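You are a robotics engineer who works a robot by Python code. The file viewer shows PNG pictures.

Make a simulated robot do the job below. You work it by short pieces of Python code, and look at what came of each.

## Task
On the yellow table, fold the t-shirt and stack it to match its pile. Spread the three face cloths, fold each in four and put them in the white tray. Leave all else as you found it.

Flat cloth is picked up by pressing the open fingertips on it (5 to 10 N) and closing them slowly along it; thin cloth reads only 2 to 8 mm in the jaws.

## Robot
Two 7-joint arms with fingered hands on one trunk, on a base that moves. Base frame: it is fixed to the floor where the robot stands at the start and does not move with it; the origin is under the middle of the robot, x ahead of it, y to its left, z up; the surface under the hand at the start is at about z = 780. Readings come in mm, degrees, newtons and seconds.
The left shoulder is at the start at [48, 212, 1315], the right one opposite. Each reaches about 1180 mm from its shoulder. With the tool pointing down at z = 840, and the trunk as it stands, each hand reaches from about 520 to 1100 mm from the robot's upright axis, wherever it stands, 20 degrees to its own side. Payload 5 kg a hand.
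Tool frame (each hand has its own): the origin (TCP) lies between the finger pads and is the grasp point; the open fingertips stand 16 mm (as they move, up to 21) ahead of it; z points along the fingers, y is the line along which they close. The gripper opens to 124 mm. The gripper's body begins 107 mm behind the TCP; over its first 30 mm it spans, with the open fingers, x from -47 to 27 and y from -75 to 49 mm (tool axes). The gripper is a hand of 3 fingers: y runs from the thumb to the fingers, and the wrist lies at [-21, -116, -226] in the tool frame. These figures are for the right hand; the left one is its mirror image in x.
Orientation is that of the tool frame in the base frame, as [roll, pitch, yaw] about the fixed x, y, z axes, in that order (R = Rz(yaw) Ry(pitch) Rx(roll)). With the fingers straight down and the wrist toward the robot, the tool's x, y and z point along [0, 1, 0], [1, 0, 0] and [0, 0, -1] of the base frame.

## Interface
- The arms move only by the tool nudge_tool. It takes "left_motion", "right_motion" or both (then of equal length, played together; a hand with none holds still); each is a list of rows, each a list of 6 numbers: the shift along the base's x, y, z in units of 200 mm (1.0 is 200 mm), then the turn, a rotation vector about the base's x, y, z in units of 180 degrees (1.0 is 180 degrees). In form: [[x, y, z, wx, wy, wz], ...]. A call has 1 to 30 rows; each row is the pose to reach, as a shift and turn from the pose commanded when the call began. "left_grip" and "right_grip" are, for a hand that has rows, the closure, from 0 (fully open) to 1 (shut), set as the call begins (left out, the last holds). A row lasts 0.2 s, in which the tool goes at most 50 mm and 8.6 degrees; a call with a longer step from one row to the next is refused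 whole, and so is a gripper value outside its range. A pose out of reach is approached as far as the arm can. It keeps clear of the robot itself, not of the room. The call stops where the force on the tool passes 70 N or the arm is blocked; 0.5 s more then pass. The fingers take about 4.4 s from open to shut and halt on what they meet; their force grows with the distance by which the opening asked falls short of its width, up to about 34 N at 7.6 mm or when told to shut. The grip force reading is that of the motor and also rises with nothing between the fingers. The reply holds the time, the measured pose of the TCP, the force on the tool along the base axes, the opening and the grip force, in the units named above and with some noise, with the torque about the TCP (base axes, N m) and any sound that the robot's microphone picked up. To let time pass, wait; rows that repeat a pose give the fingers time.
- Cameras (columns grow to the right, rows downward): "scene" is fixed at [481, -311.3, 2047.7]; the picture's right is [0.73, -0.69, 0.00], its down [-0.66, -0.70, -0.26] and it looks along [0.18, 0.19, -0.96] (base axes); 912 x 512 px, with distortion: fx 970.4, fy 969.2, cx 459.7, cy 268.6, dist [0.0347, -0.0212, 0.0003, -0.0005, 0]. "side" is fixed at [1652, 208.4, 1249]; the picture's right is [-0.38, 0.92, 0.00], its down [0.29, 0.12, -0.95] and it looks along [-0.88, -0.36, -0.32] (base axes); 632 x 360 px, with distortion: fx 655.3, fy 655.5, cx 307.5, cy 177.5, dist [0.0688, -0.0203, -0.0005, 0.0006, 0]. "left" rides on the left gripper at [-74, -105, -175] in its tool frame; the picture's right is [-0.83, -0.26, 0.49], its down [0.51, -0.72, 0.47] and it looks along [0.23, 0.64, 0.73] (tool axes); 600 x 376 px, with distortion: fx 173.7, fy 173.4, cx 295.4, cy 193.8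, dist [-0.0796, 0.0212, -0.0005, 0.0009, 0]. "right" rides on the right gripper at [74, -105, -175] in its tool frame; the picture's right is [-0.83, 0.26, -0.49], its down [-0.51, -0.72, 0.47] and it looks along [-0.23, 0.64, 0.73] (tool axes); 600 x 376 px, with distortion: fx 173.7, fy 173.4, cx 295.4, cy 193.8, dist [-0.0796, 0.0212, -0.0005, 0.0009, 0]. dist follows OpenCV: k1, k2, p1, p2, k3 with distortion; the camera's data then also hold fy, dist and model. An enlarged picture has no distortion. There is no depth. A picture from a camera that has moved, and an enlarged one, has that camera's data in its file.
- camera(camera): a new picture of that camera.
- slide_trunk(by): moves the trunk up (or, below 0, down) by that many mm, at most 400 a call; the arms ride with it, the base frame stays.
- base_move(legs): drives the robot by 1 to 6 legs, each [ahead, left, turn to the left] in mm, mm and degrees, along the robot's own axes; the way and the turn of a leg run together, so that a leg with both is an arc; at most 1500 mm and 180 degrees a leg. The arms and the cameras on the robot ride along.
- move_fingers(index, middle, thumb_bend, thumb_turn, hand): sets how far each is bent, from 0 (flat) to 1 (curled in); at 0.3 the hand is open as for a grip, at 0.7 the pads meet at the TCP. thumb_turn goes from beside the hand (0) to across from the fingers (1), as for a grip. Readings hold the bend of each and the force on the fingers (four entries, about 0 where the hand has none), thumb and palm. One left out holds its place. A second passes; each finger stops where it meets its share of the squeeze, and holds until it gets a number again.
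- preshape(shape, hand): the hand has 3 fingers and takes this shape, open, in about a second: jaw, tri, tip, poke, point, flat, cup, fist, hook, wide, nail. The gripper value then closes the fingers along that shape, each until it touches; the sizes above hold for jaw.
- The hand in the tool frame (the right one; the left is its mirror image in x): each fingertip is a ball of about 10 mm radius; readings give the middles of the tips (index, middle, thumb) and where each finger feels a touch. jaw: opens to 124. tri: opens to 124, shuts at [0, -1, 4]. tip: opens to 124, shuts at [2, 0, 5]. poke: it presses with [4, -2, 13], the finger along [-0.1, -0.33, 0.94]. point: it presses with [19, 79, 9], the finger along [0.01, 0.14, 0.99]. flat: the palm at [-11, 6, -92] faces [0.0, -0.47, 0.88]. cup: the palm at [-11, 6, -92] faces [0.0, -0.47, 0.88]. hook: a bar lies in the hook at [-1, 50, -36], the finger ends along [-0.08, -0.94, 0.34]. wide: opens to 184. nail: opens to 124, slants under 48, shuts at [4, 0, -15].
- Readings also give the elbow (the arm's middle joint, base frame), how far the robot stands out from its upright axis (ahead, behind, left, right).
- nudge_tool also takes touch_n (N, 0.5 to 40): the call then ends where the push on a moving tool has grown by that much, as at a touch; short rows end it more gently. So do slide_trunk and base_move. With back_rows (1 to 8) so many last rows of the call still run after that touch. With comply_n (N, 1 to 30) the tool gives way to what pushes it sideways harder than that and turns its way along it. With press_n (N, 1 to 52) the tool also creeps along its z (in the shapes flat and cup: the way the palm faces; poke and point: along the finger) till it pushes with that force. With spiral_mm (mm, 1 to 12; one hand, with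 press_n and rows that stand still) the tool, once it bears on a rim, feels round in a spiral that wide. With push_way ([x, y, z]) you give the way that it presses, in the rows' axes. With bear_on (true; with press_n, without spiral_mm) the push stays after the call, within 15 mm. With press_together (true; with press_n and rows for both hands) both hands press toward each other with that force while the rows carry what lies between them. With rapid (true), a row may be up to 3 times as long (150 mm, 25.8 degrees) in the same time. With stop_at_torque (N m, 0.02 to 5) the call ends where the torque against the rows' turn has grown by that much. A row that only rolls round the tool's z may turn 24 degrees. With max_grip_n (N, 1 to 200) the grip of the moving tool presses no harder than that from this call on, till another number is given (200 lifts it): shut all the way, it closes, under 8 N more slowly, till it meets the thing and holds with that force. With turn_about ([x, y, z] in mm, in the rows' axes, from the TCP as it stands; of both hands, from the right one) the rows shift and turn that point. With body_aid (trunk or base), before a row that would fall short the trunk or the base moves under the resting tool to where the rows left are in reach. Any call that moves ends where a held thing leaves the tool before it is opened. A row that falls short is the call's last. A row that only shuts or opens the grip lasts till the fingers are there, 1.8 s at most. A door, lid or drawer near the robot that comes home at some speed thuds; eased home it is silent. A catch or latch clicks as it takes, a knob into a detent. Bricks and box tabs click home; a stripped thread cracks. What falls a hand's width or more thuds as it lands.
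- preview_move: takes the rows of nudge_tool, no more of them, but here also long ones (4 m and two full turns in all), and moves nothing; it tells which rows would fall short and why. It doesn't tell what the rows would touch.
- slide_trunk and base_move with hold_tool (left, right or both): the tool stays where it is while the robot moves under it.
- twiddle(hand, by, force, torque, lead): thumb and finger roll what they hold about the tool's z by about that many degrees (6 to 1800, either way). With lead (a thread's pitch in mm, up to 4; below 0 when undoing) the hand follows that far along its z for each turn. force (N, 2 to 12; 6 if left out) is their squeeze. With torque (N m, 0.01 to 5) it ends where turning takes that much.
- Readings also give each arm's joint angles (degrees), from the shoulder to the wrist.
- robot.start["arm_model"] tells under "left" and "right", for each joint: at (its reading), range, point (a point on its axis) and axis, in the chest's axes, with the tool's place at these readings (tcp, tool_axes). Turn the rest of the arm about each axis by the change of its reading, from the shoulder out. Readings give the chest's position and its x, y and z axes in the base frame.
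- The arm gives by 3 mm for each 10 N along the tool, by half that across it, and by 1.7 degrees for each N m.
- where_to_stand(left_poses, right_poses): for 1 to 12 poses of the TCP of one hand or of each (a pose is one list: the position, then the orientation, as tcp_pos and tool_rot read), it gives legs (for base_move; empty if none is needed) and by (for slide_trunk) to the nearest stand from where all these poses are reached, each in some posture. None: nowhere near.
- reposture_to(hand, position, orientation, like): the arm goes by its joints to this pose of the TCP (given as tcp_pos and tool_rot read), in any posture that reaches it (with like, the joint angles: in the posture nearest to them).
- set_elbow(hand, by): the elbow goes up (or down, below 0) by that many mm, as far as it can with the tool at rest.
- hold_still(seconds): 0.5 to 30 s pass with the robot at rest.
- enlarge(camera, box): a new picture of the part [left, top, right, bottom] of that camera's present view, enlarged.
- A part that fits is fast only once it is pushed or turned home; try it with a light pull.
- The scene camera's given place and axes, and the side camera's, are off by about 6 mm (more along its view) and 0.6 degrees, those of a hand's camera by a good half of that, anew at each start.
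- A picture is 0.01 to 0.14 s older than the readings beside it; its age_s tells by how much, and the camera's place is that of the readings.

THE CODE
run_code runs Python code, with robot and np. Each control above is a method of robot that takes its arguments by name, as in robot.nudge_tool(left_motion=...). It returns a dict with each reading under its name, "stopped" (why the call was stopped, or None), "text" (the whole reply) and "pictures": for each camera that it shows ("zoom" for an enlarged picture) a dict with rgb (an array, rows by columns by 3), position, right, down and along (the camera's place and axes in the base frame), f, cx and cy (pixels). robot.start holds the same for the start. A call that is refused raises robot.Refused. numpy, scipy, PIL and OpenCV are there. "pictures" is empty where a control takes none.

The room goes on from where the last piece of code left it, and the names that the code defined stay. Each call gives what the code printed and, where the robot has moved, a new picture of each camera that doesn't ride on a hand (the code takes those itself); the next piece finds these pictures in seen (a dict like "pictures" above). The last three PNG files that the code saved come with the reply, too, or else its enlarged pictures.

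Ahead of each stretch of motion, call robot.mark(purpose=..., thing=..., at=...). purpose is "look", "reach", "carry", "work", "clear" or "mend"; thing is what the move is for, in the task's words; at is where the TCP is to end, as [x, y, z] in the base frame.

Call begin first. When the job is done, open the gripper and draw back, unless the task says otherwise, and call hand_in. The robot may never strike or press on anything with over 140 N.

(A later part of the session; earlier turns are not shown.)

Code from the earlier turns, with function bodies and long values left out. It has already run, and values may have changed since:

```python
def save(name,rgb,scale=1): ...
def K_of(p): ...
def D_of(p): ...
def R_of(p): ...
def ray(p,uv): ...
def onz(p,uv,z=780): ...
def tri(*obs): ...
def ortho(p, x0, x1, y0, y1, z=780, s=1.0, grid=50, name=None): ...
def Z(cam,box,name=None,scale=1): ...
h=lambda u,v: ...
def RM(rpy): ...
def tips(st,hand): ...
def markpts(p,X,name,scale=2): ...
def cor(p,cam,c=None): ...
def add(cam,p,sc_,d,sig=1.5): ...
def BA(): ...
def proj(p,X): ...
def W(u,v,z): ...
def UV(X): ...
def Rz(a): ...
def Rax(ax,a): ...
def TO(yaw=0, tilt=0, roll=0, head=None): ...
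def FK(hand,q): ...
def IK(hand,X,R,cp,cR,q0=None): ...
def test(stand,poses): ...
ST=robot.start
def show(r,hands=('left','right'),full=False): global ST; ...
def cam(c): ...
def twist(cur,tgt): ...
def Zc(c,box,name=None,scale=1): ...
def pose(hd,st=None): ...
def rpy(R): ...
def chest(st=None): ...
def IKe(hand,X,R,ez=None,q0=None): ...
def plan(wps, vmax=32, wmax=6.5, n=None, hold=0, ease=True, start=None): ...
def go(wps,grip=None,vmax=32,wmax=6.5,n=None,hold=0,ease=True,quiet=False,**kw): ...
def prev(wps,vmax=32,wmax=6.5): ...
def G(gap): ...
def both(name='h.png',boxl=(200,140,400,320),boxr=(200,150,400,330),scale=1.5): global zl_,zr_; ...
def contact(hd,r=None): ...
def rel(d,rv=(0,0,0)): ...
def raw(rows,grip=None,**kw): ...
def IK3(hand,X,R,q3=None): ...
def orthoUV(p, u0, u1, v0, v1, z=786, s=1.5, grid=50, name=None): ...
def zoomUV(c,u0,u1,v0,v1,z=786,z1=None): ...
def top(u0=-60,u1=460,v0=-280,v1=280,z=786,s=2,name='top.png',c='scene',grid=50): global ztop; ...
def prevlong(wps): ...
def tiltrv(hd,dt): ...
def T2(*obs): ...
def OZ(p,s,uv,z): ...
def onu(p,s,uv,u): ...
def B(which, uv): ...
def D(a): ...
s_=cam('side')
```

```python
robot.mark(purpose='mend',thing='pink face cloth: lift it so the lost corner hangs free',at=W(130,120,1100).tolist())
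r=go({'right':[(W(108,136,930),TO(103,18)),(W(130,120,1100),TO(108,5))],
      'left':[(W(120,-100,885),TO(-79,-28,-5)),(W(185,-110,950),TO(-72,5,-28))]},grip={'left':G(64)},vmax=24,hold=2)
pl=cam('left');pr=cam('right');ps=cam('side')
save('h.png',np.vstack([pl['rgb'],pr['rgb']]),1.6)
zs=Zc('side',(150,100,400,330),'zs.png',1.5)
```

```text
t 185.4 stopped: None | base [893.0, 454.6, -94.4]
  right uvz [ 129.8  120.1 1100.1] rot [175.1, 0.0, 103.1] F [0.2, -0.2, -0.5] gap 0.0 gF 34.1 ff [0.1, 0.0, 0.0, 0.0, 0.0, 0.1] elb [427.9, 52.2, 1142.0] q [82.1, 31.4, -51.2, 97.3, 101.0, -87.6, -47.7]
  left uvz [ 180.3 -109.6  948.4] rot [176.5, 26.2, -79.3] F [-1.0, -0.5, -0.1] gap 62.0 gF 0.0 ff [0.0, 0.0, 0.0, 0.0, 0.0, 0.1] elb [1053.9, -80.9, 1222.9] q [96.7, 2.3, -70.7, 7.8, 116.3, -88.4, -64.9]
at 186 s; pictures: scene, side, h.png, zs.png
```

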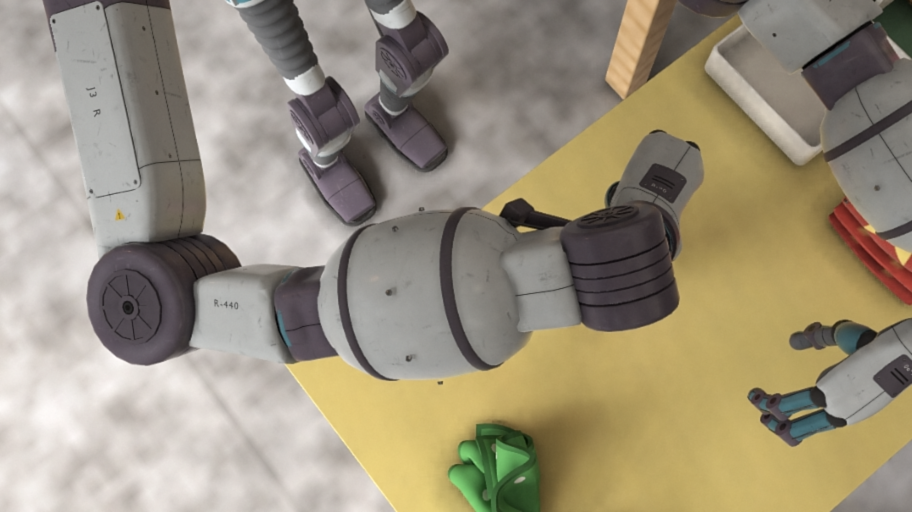

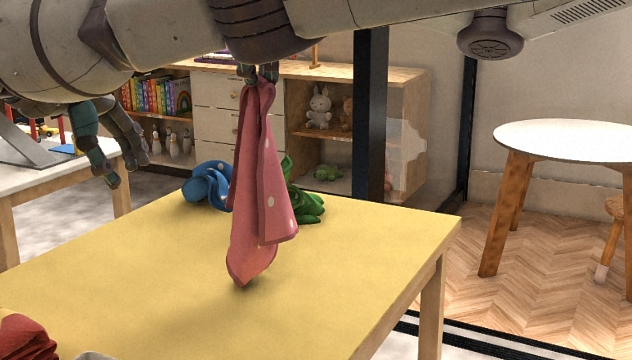

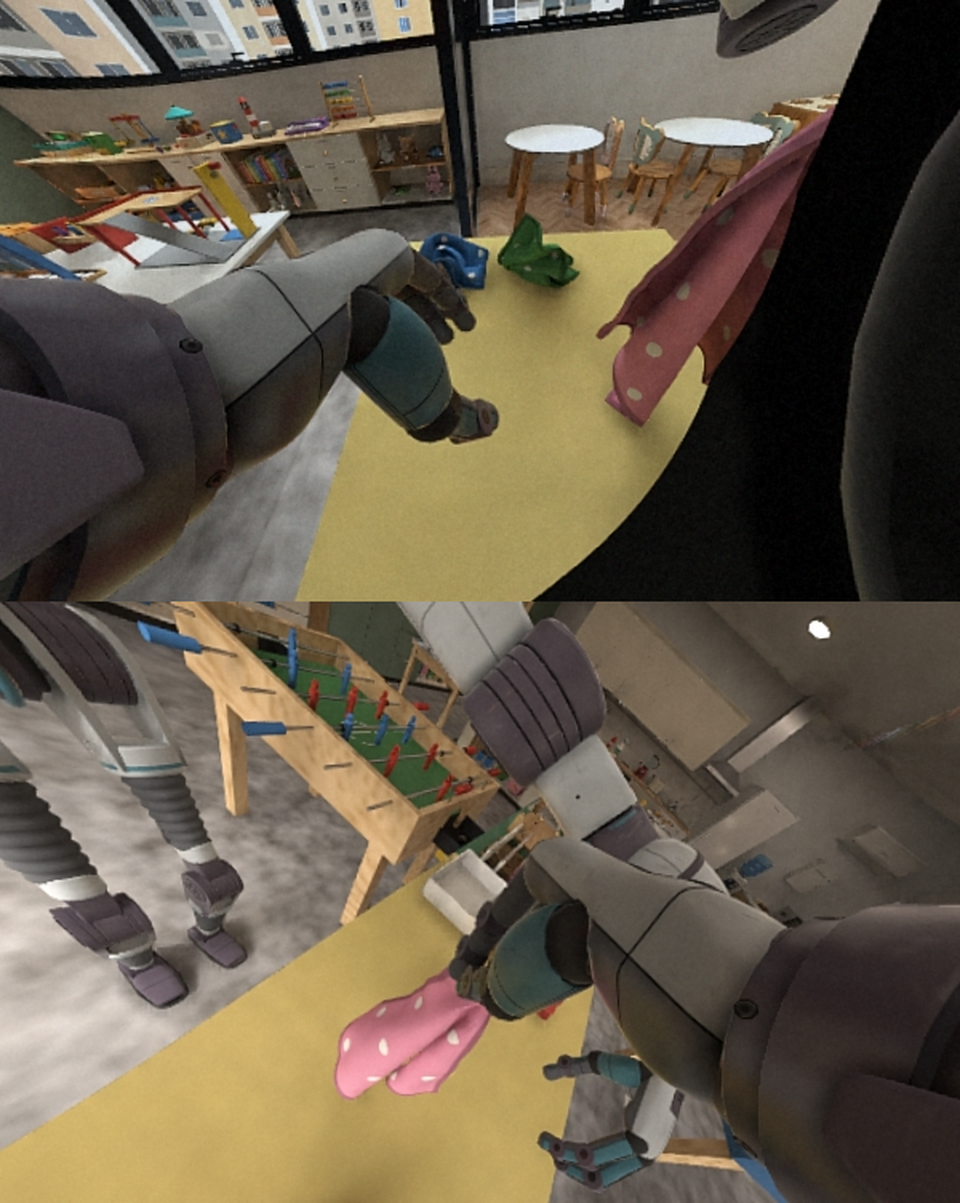

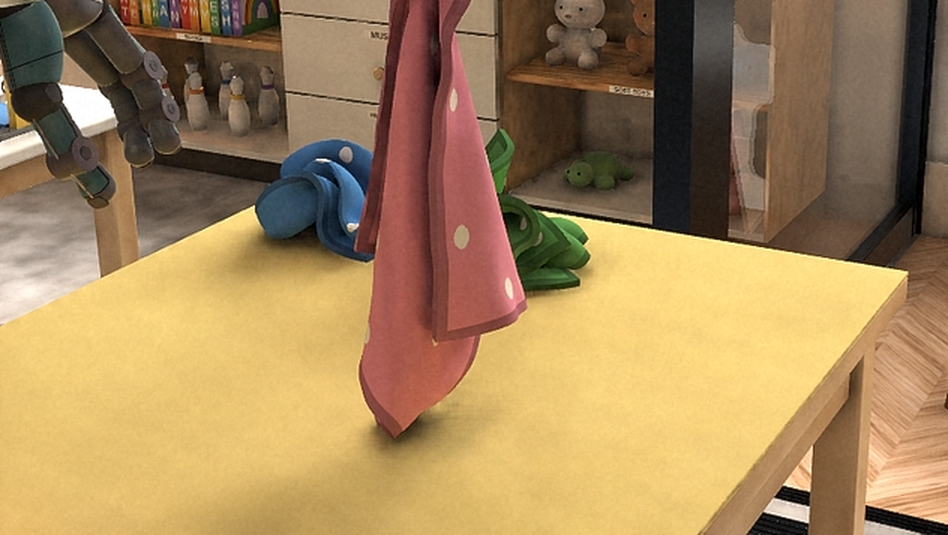

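```python
zl=Zc('left',(350,100,500,280),'zl.png',1.5)
zs=Zc('side',(200,130,330,300),'zs.png',1.5)
zr=Zc('right',(195,215,335,320),'zr.png',1.5)
print(zl['rgb'].shape,zs['rgb'].shape,zr['rgb'].shape)
```

```text
(377, 600, 3) (357, 632, 3) (377, 600, 3)
at 190 s; pictures: zl.png, zs.png, zr.png
```

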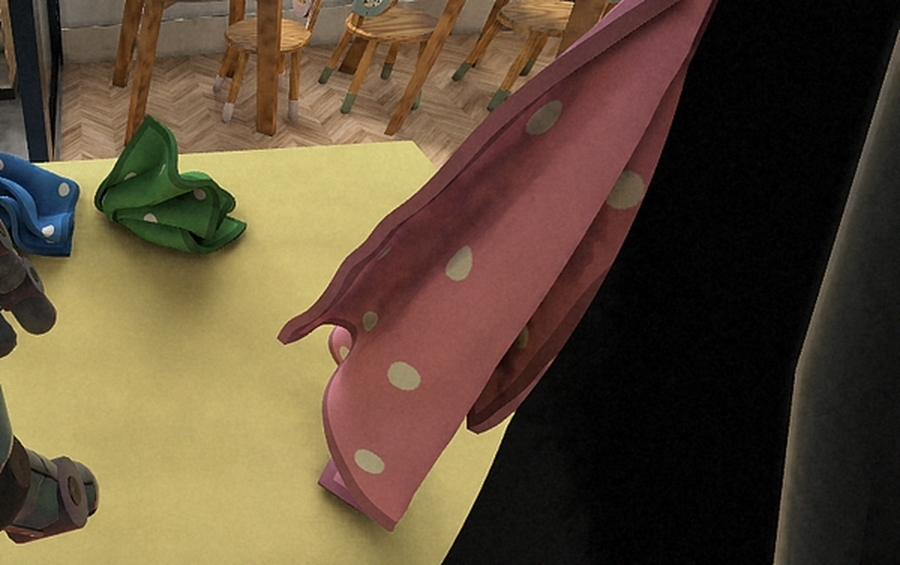

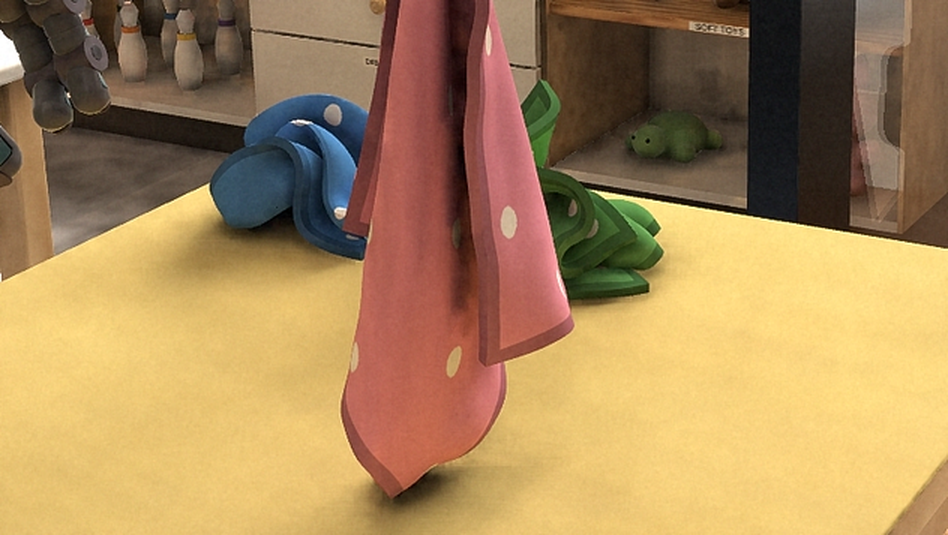

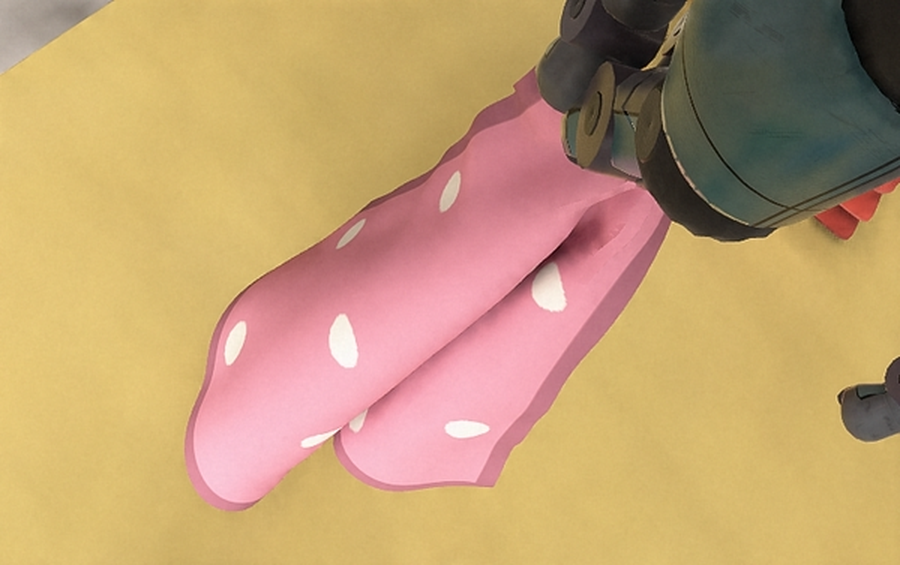

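```python
print('P4',T2((zl,1.5,(280,339)),(zs,1.5,(343,231)),(zr,1.5,(495,486))))
print('P4 l+r',T2((zl,1.5,(280,339)),(zr,1.5,(495,486))))
print('dot near P4',T2((zl,1.5,(384,253)),(zr,1.5,(466,429))))
print('dot2',T2((zl,1.5,(370,320)),(zr,1.5,(358,420))))
print('upper dot',T2((zl,1.5,(544,117)),(zr,1.5,(549,287))))
print('P2',T2((zl,1.5,(472,431)),(zs,1.5,(487,365))))
print('bottom',T2((zl,1.5,(392,530)),(zs,1.5,(394,497))))
print('dotA',T2((zl,1.5,(404,375)),(zs,1.5,(353,357))))
# rays for wing edge
for z in (850,860,870,880):
    print(z,OZ(zr,1.5,(420,487),z),OZ(zr,1.5,(375,488),z),OZ(zr,1.5,(336,440),z),'|',OZ(zl,1.5,(330,326),z),OZ(zl,1.5,(355,340),z),OZ(zl,1.5,(325,400),z))
for z in (900,920,950,1000,1050):
    print(z,OZ(zr,1.5,(520,440),z),OZ(zr,1.5,(570,370),z),OZ(zr,1.5,(620,310),z),'|',OZ(zl,1.5,(340,275),z),OZ(zl,1.5,(400,205),z),OZ(zl,1.5,(500,110),z))
```

```text
P4 (array([117.,  25., 893.]), [1.8, 2.3, 2.1])
P4 l+r (array([117.,  24., 896.]), [0.6, 0.6])
dot near P4 (array([107.,  63., 951.]), [0.7, 0.7])
dot2 (array([102.,  81., 891.]), [1.6, 1.6])
upper dot (array([ 122.,   85., 1030.]), [1.1, 1.1])
P2 (array([153., 129., 853.]), [0.5, 0.5])
bottom (array([187.,  95., 793.]), [1.0, 1.0])
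dotA (array([154.,  76., 870.]), [25.8, 25.8])
850 [112.  37. 850.] [101.  52. 850.] [104.  77. 850.] | [ 72.  79. 850.] [ 85.  91. 850.] [130.  57. 850.]
860 [110.  39. 860.] [ 99.  55. 860.] [102.  79. 860.] | [ 80.  74. 860.] [ 92.  85. 860.] [136.  52. 860.]
870 [107.  42. 870.] [ 96.  57. 870.] [ 99.  81. 870.] | [ 88.  68. 870.] [100.  79. 870.] [142.  47. 870.]
880 [104.  45. 880.] [ 94.  60. 880.] [ 96.  83. 880.] | [ 96.  62. 880.] [107.  73. 880.] [148.  43. 880.]
900 [135.  26. 900.] [169.  22. 900.] [205.  14. 900.] | [ 72.  70. 900.] [  6. 133. 900.] [-112.  261.  900.]
920 [127.  33. 920.] [160.  29. 920.] [194.  22. 920.] | [ 91.  58. 920.] [ 31. 115. 920.] [-77. 232. 920.]
950 [116.  43. 950.] [146.  40. 950.] [177.  33. 950.] | [120.  38. 950.] [ 68.  88. 950.] [-25. 189. 950.]
1000 [  98.   61. 1000.] [ 123.   58. 1000.] [ 149.   53. 1000.] | [ 168.    6. 1000.] [ 130.   43. 1000.] [  62.  116. 1000.]
1050 [  79.   78. 1050.] [ 100.   76. 1050.] [ 121.   72. 1050.] | [ 216.  -26. 1050.] [ 192.   -3. 1050.] [ 149.   44. 1050.]
at 190 s; pictures: none, as the robot has not moved
```

```python
Rg=TO(-68,0,-50);Xg=W(104,48,912)
Xp=Xg-Rg[:,2]*55
print(UV(Xp));IK3('left',Xp,Rg,-90);IK3('left',Xg,Rg,-90)
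prev({'left':[(Xp,Rg),(Xg,Rg)]})
```

```text
[119.8   8.9 947.4]
left  err 0.0 q [ 93.  18. -90.  46. 143. -79. -36.] elbow [ 468.  273. 1186.] bulge [ 369.   45. 1122.] wrist [ 297. -121. 1076.]
left  err 0.0 q [ 90.  21. -90.  55. 141. -73. -35.] elbow [ 493.  288. 1165.] bulge [ 370.   74. 1093.] wrist [ 281.  -81. 1041.]
8 rows: every row is in reach
left fingertips at the last pose, as now bent (base frame): [[763.0, -263.0, 916.0], [768.0, -277.0, 897.0], [846.0, -245.0, 910.0]]
at 190 s; pictures: scene, side
```

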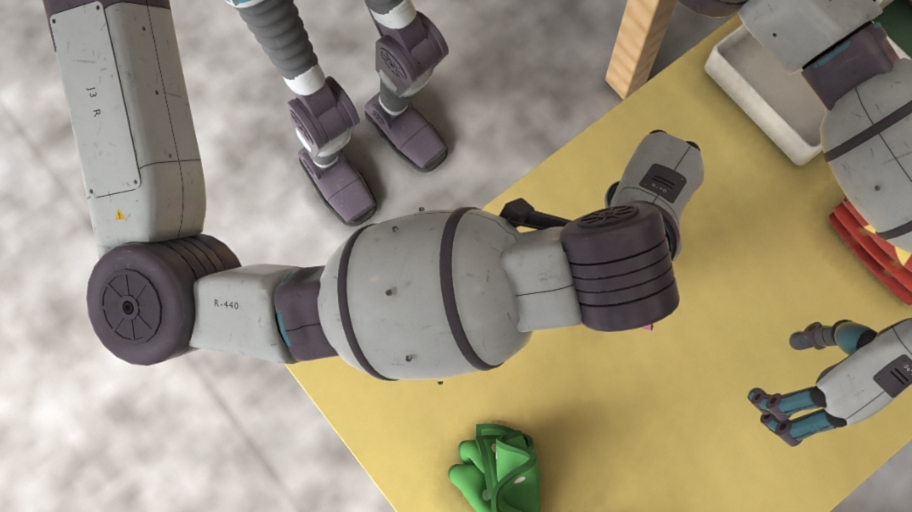

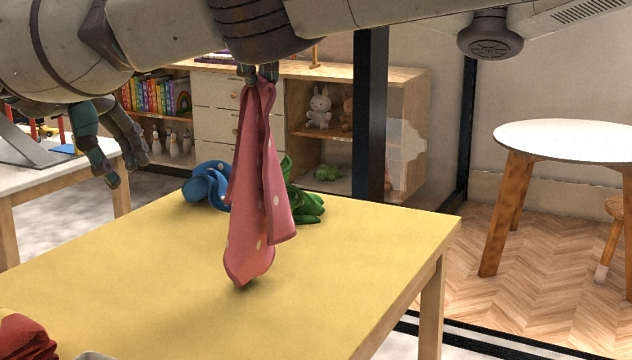

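```python
robot.mark(purpose='mend',thing='pink face cloth: take the lost corner again',at=Xg.tolist())
r=go({'left':[(W(126,-10,930),Rg)]},grip={'left':G(34)},vmax=24,hold=2)
def snap(boxl=None,boxr=None,boxs=None,sc=1.5):
    global zl,zr,zs
    if boxl: zl=Zc('left',boxl,'zl.png',sc)
    if boxr: zr=Zc('right',boxr,'zr.png',sc)
    if boxs: zs=Zc('side',boxs,'zs.png',sc)
snap((250,170,400,300),(195,215,375,350),(170,130,310,270))
```

```text
t 191.8 stopped: None | base [893.0, 454.6, -94.4]
  left uvz [125.9  -9.  929.7] rot [-179.9, 49.8, -73.0] F [-0.9, -0.6, -0.1] gap 34.0 gF 0.1 ff [0.0, 0.0, 0.0, 0.0, 0.0, 0.0] elb [1144.0, -58.1, 1138.9] q [85.8, 12.7, -66.5, 36.4, 121.1, -88.5, -35.6]
at 192 s; pictures: scene, side, zl.png, zr.png, zs.png
```

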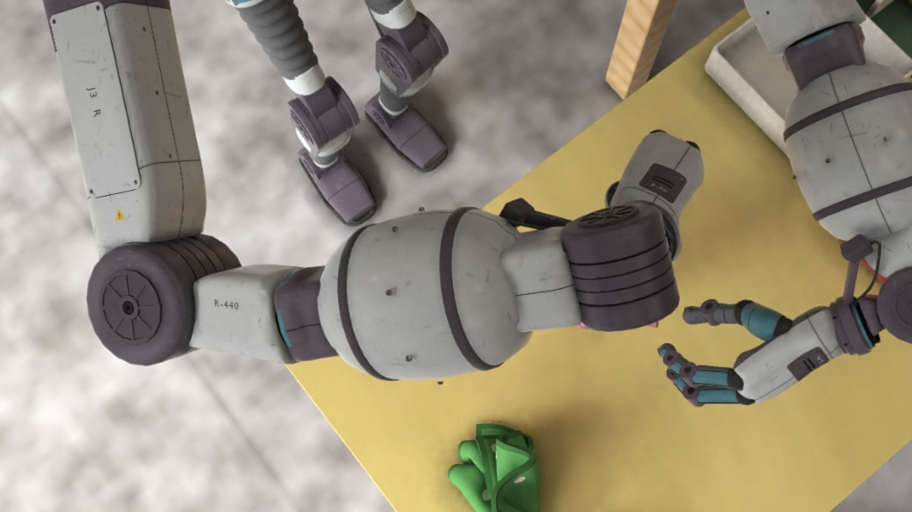

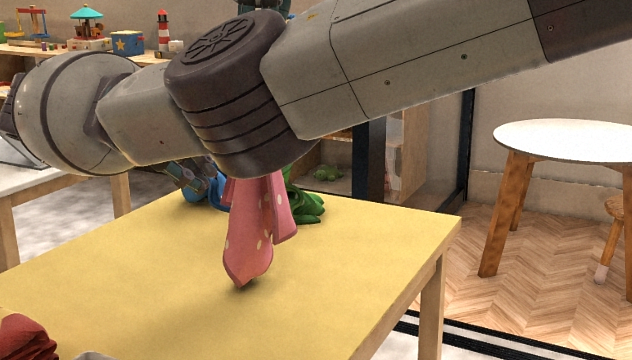

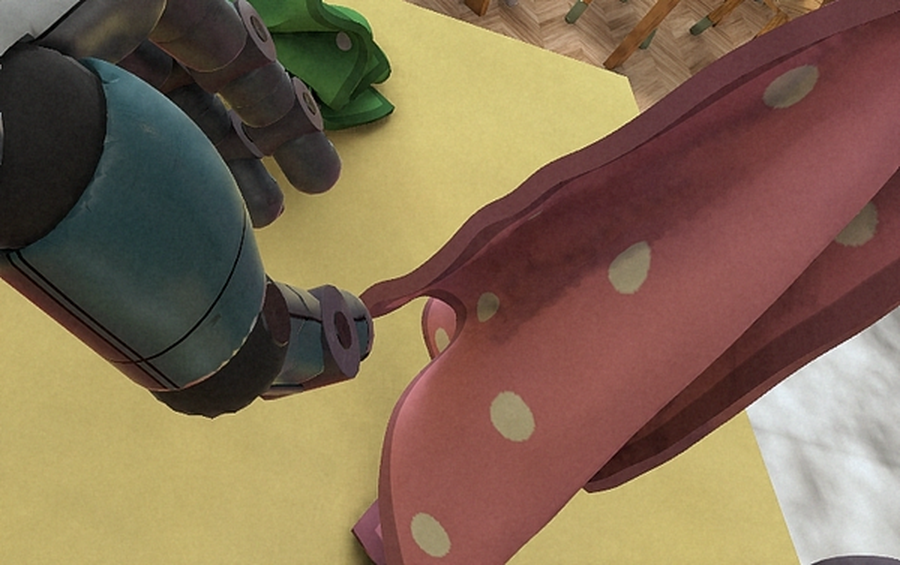

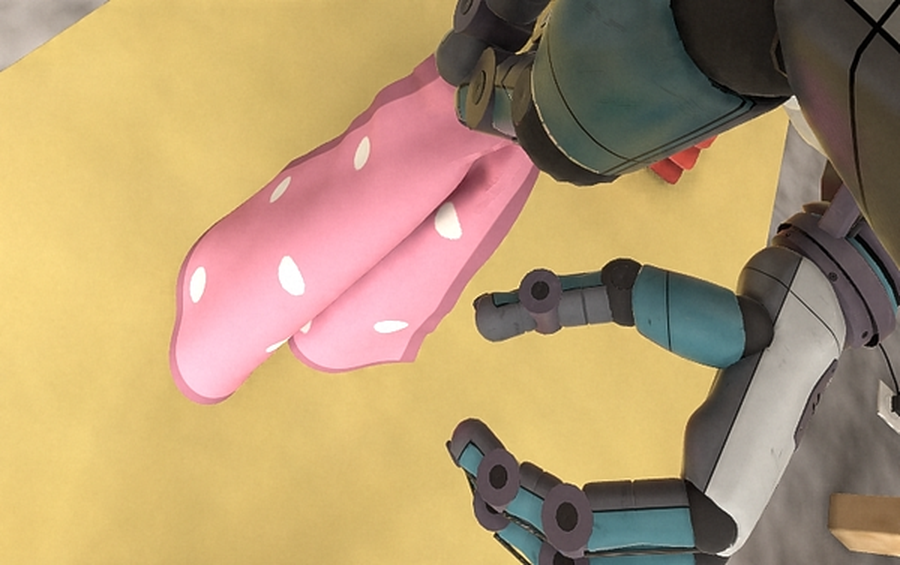

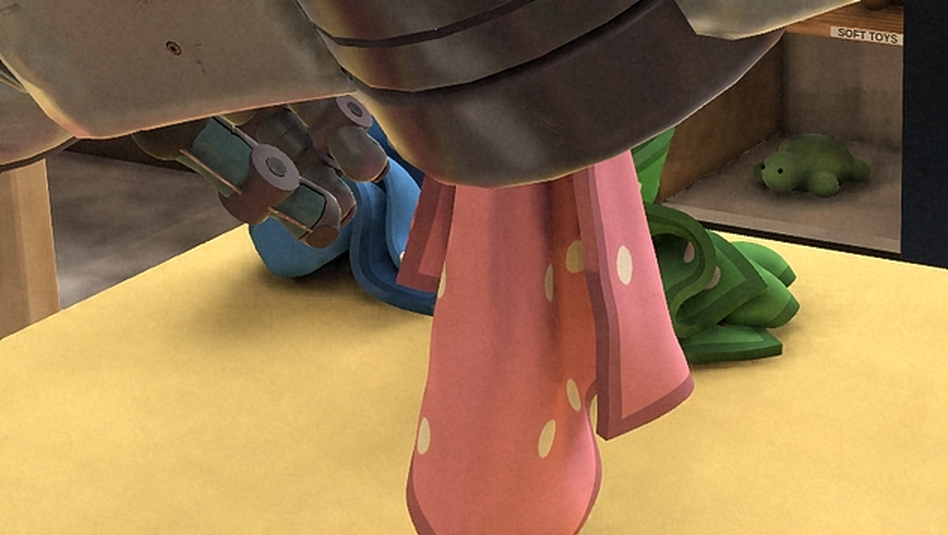

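```python
print('P4',T2((zs,1.5,(398,283)),(zr,1.5,(414,361))))
print('P4',T2((zl,1.5,(358,306)),(zr,1.5,(414,361))))
print('dot near P4',T2((zl,1.5,(482,252)),(zr,1.5,(390,326))))
print('dot2',T2((zl,1.5,(488,306)),(zr,1.5,(305,326))))
print('dotA',T2((zl,1.5,(512,415)),(zs,1.5,(423,435))))
print('dotB',T2((zl,1.5,(630,267)),(zs,1.5,(441,278))))
for z in (860,870,880,890):
    print(z,OZ(zr,1.5,(370,363),z),OZ(zr,1.5,(330,372),z),OZ(zr,1.5,(290,342),z),'|',OZ(zl,1.5,(425,295),z),OZ(zl,1.5,(462,315),z),OZ(zl,1.5,(410,385),z))
print([UV(t).round(0) for t in tips(ST,'left')])
print('thumb',T2((zs,1.5,(318,222)),(zr,1.5,(495,320))))
```

```text
P4 (array([125.,  24., 893.]), [2.0, 2.0])
P4 (array([124.,  23., 898.]), [1.1, 1.1])
dot near P4 (array([115.,  53., 933.]), [1.6, 1.6])
dot2 (array([104.,  78., 891.]), [1.3, 1.3])
dotA (array([155.,  77., 867.]), [24.2, 24.2])
dotB (array([142.,  78., 936.]), [29.2, 29.2])
860 [121.  31. 860.] [105.  47. 860.] [103.  74. 860.] | [ 83.  64. 860.] [ 88.  81. 860.] [125.  57. 860.]
870 [118.  34. 870.] [103.  50. 870.] [100.  76. 870.] | [ 90.  60. 870.] [ 95.  76. 870.] [131.  53. 870.]
880 [115.  37. 880.] [100.  53. 880.] [ 98.  78. 880.] | [ 98.  55. 880.] [102.  71. 880.] [136.  49. 880.]
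890 [112.  40. 890.] [ 97.  55. 890.] [ 95.  80. 890.] | [105.  51. 890.] [109.  66. 890.] [142.  44. 890.]
[array([ 98.,  -9., 933.]), array([103., -25., 914.]), array([150.,   3., 928.])]
thumb (array([154.,   8., 926.]), [2.0, 2.0])
at 192 s; pictures: none, as the robot has not moved
```

```python
Rg=TO(-62,0,-50);Xg=W(107,47,911)
r=go({'left':[(W(122,19,920),TO(-64,0,-50)),(Xg,Rg)]},vmax=14,hold=1)
snap((250,190,380,300),(215,235,345,335))
r=raw({'left':[rel([0,0,0])]*2},grip={'left':1})
save('h0.png',np.vstack([zl['rgb'],zr['rgb']]),1.3)
both(boxl=(250,190,380,300),boxr=(215,235,345,335))
```

```text
t 193.6 stopped: None | base [893.0, 454.6, -94.4]
  left uvz [106.8  47.2 911.1] rot [-179.9, 50.1, -67.0] F [-1.0, -0.5, -0.3] gap 34.0 gF 0.1 ff [0.1, 0.1, 0.0, 0.0, 0.0, 0.0] elb [1230.0, -22.0, 1098.0] q [79.0, 22.9, -66.9, 60.4, 120.5, -74.4, -23.5]
t 197.2 stopped: None | base [893.0, 454.6, -94.4]
  left uvz [107.4  46.3 911.5] rot [-180.0, 50.2, -67.0] F [-1.3, -0.5, 0.3] gap 0.0 gF 33.9 ff [0.1, 0.0, 0.1, 0.0, 0.0, 0.0] elb [1230.0, -22.0, 1098.0] q [79.0, 22.9, -66.9, 60.3, 120.6, -74.5, -23.6]
at 198 s; pictures: scene, side, zr.png, h0.png, h.png
```

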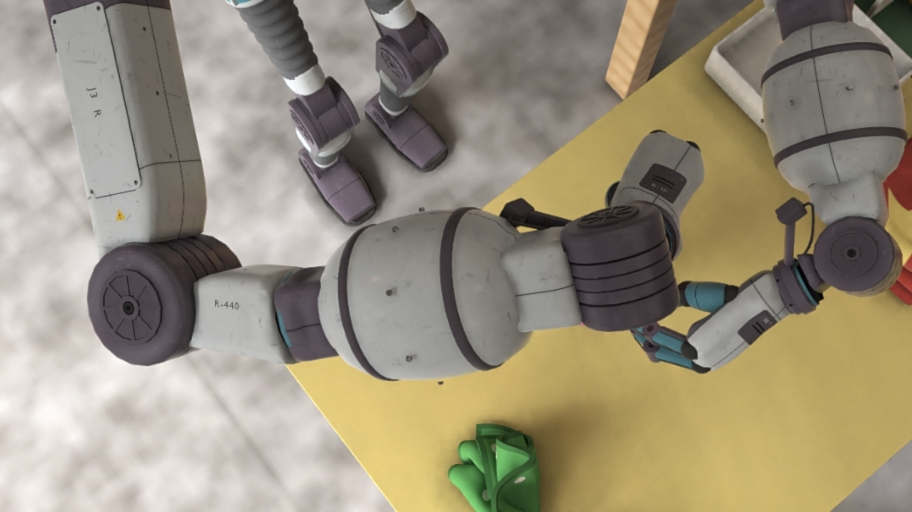

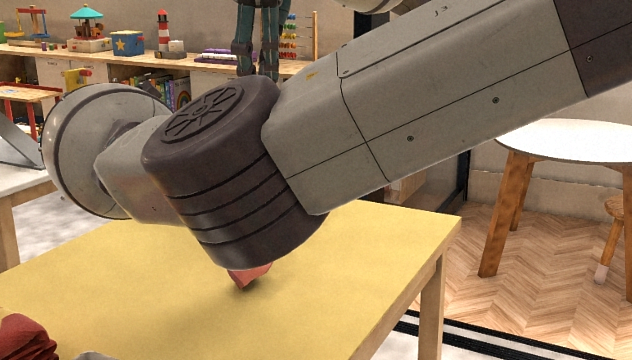

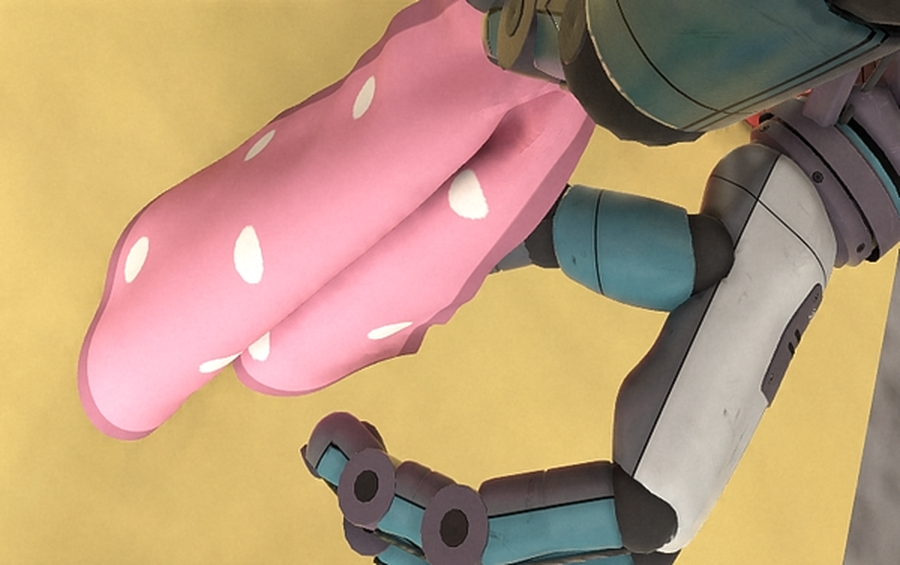

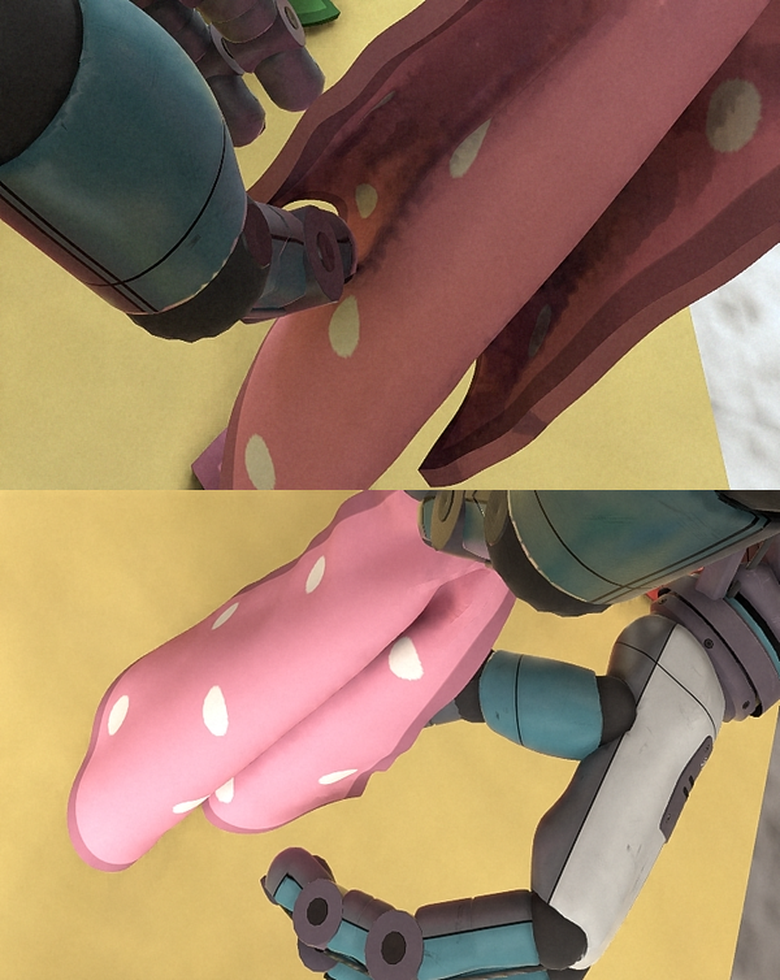

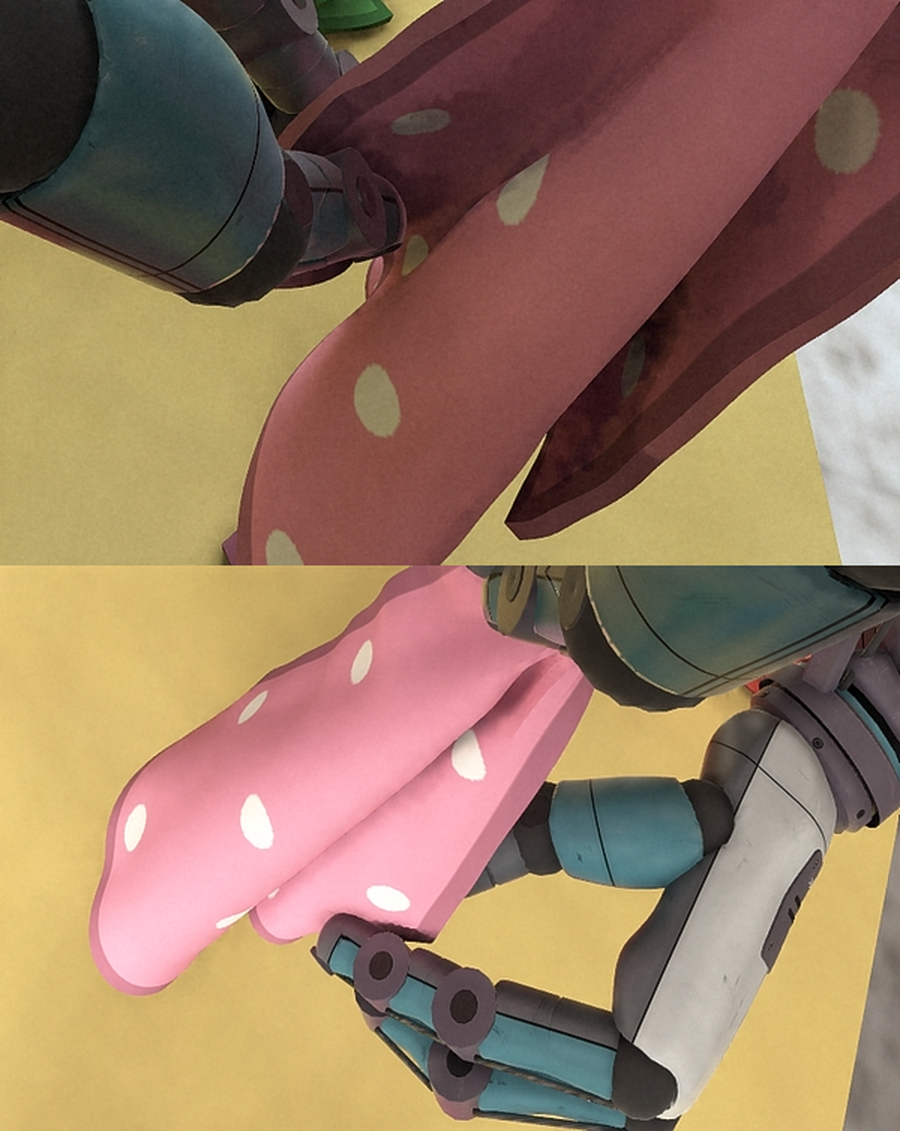

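```python
robot.mark(purpose='mend',thing='pink face cloth: hang it flat between both hands',at=W(110,-56,1062).tolist())
wp={'left':[(W(110,-8,945),TO(-70,0,-36)),(W(110,-48,1005),TO(-80,0,-16)),(W(110,-56,1062),TO(-86,0,0))],
    'right':[(W(123,130,1093),TO(104,4)),(W(115,143,1075),TO(99,2)),(W(110,150,1062),TO(95,0))]}
for (a,_),(b,_) in zip(wp['left'],wp['right']): print(np.linalg.norm(a-b).round(0))
prev(wp,vmax=20,wmax=5)
```

```text
203.0
203.0
206.0
14 rows: every row is in reach
left fingertips at the last pose, as now bent (base frame): [[795.0, -355.0, 1056.0], [800.0, -375.0, 1057.0], [811.0, -361.0, 1058.0]]
right fingertips at the last pose, as now bent (base frame): [[820.0, -151.0, 1058.0], [825.0, -179.0, 1056.0], [812.0, -162.0, 1059.0]]
at 198 s; pictures: scene, side
```

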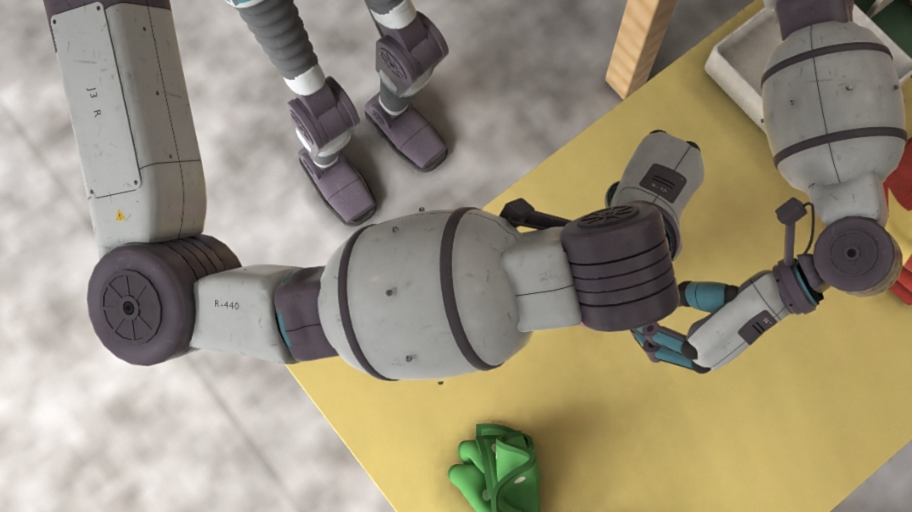

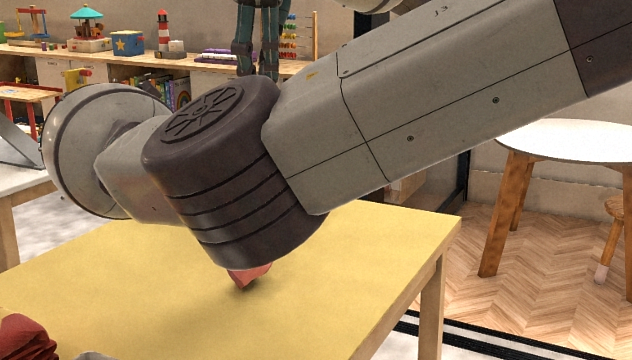

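```python
r=go(wp,vmax=20,wmax=5,hold=2)
both(boxl=(240,170,480,370),boxr=(120,170,360,370))
```

```text
t 201.9 stopped: None | base [893.0, 454.6, -94.4]
  left uvz [ 109.7  -55.7 1061.5] rot [180.0, 0.0, -91.0] F [-0.9, -0.2, -0.5] gap 0.0 gF 34.6 ff [0.0, 0.0, 0.2, 0.0, 0.1, 0.1] elb [1221.1, -70.0, 1227.8] q [96.6, 22.4, -70.8, 69.3, 99.5, -71.9, -45.1]
  right uvz [ 109.9  150.4 1062.8] rot [179.8, 0.2, 90.1] F [-0.1, -0.4, 0.1] gap 0.0 gF 33.6 ff [0.0, 0.0, 0.0, 0.1, 0.0, 0.1] elb [389.0, 88.8, 1128.9] q [78.1, 37.3, -52.6, 107.9, 91.4, -81.5, -33.3]
at 202 s; pictures: scene, side, h.png
```

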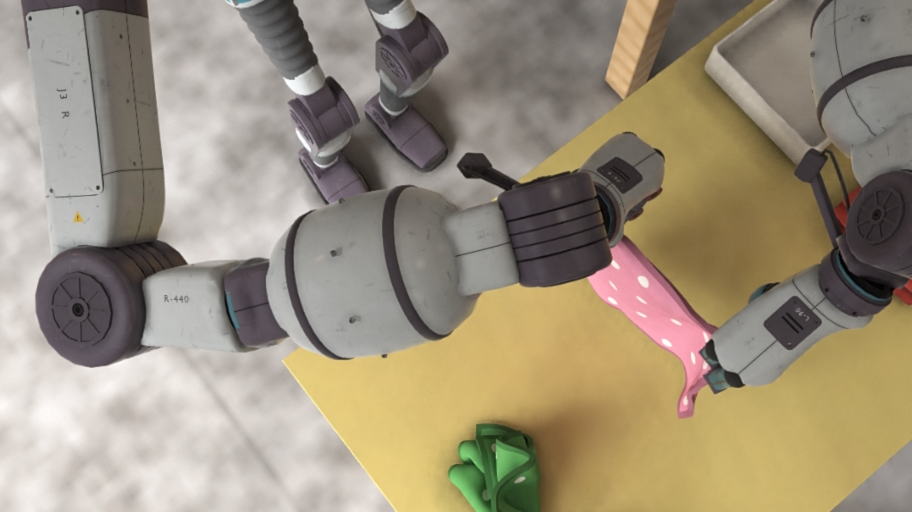

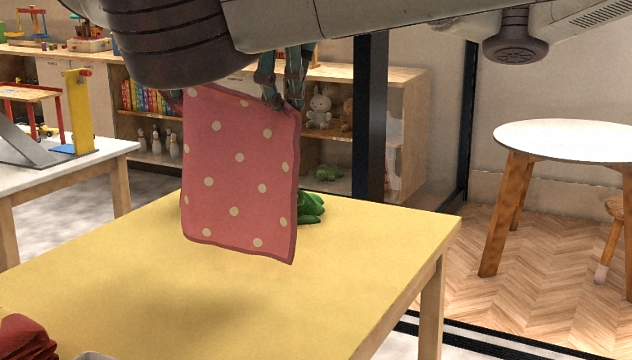

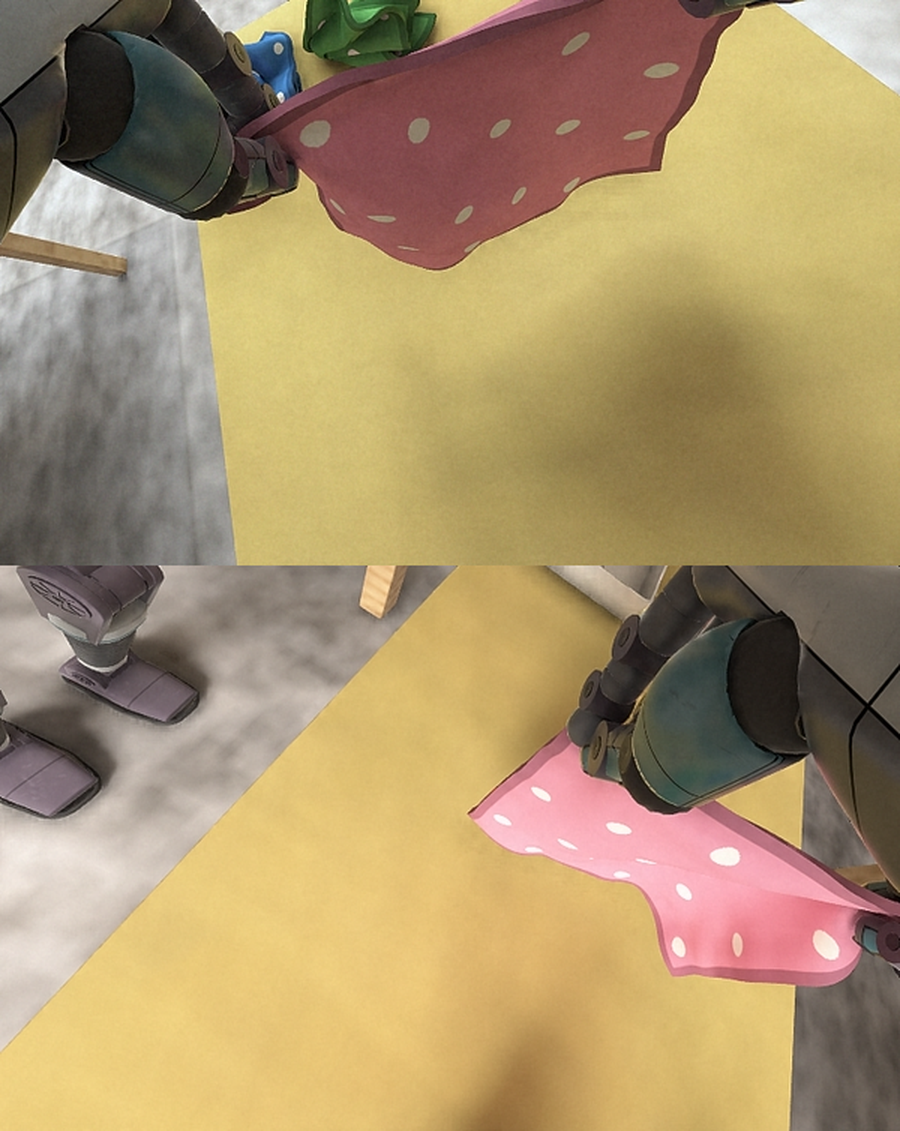

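```python
ps=cam('side');pc=cam('scene')
print('P2',T2(B('l',(660,170)),B('r',(468,813)),(ps,1,(291,264))))
print('P1',T2(B('r',(672,976)),(pc,1,(678,417))))
print('P1?',T2(B('r',(672,976)),(pc,1,(692,416))))
zs=Zc('side',(140,60,330,280),'zs.png',1.8)
zc=Zc('scene',(560,200,780,440),'zc.png',1.2)
```

```text
P2 (array([125., 147., 814.]), [1.9, 0.5, 1.6])
P1 (array([ 83., -77., 838.]), [2.4, 2.4])
P1? (array([ 92., -86., 827.]), [4.9, 4.9])
at 203 s; pictures: zs.png, zc.png
```

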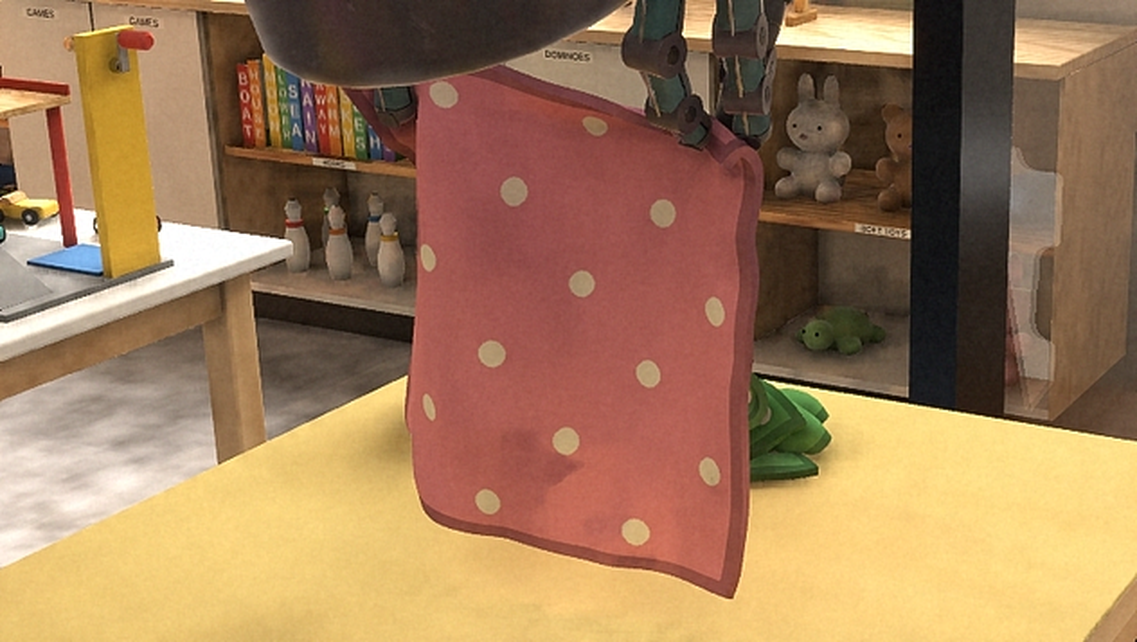

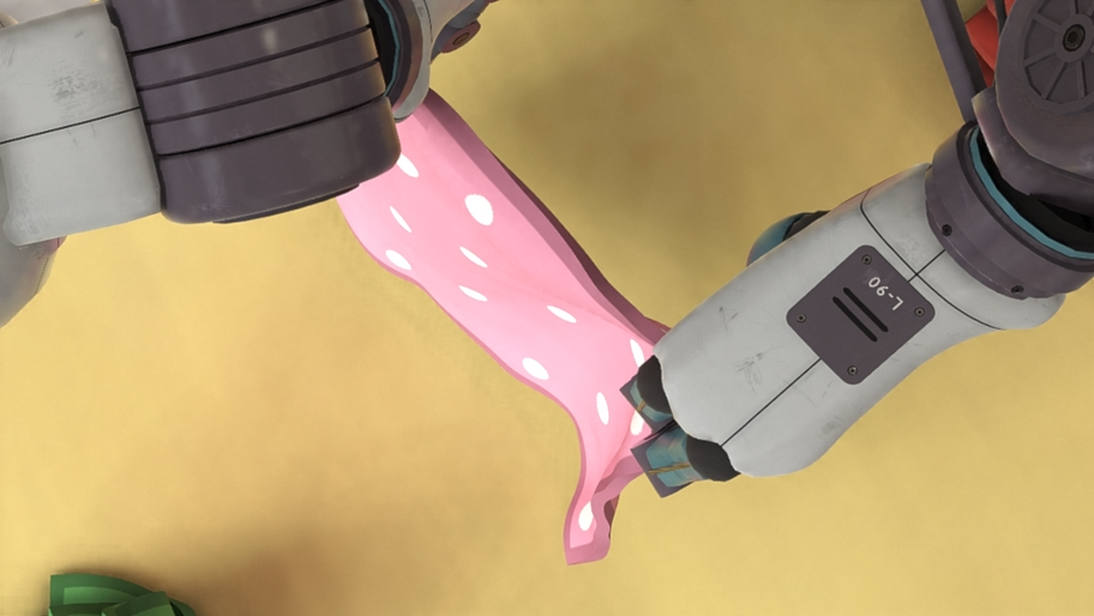

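```python
robot.mark(purpose='work',thing='pink face cloth: lay the lower half flat',at=W(272,152,898).tolist())
wp={'left':[(W(116,-58,1022),TO(-88,0,10)),(W(160,-59,978),TO(-88,-8,14)),(W(222,-59,922),TO(-88,-12,14)),(W(268,-59,880),TO(-88,-6,12))],
    'right':[(W(116,151,1040),TO(93,0)),(W(160,151,996),TO(92,8)),(W(222,151,940),TO(92,12)),(W(272,151,898),TO(92,6))]}
for hd in wp: IK3(hd,*wp[hd][-1])
rows=plan(wp,18,5);print(len(rows['left']),robot.preview_move(left_motion=rows['left'],right_motion=rows['right'])['text'])
```

```text
left  err 0.0 q [ 83.  35. -71.  75.  89. -61. -62.] elbow [ 593.  345. 1145.] bulge [ 457.  128. 1128.] wrist [ 359.  -30. 1116.]
right err 0.0 q [ 62.  20. -53.  98.  71. -73. -35.] elbow [-208.  382.  995.] bulge [  -9.  233. 1062.] wrist [ 134.  125. 1110.]
16 every row is in reach
left fingertips at the last pose, as now bent (base frame): [[954.0, -373.0, 872.0], [957.0, -393.0, 878.0], [969.0, -379.0, 877.0]]
right fingertips at the last pose, as now bent (base frame): [[983.0, -164.0, 894.0], [987.0, -192.0, 892.0], [974.0, -175.0, 894.0]]
at 203 s; pictures: scene, side
```

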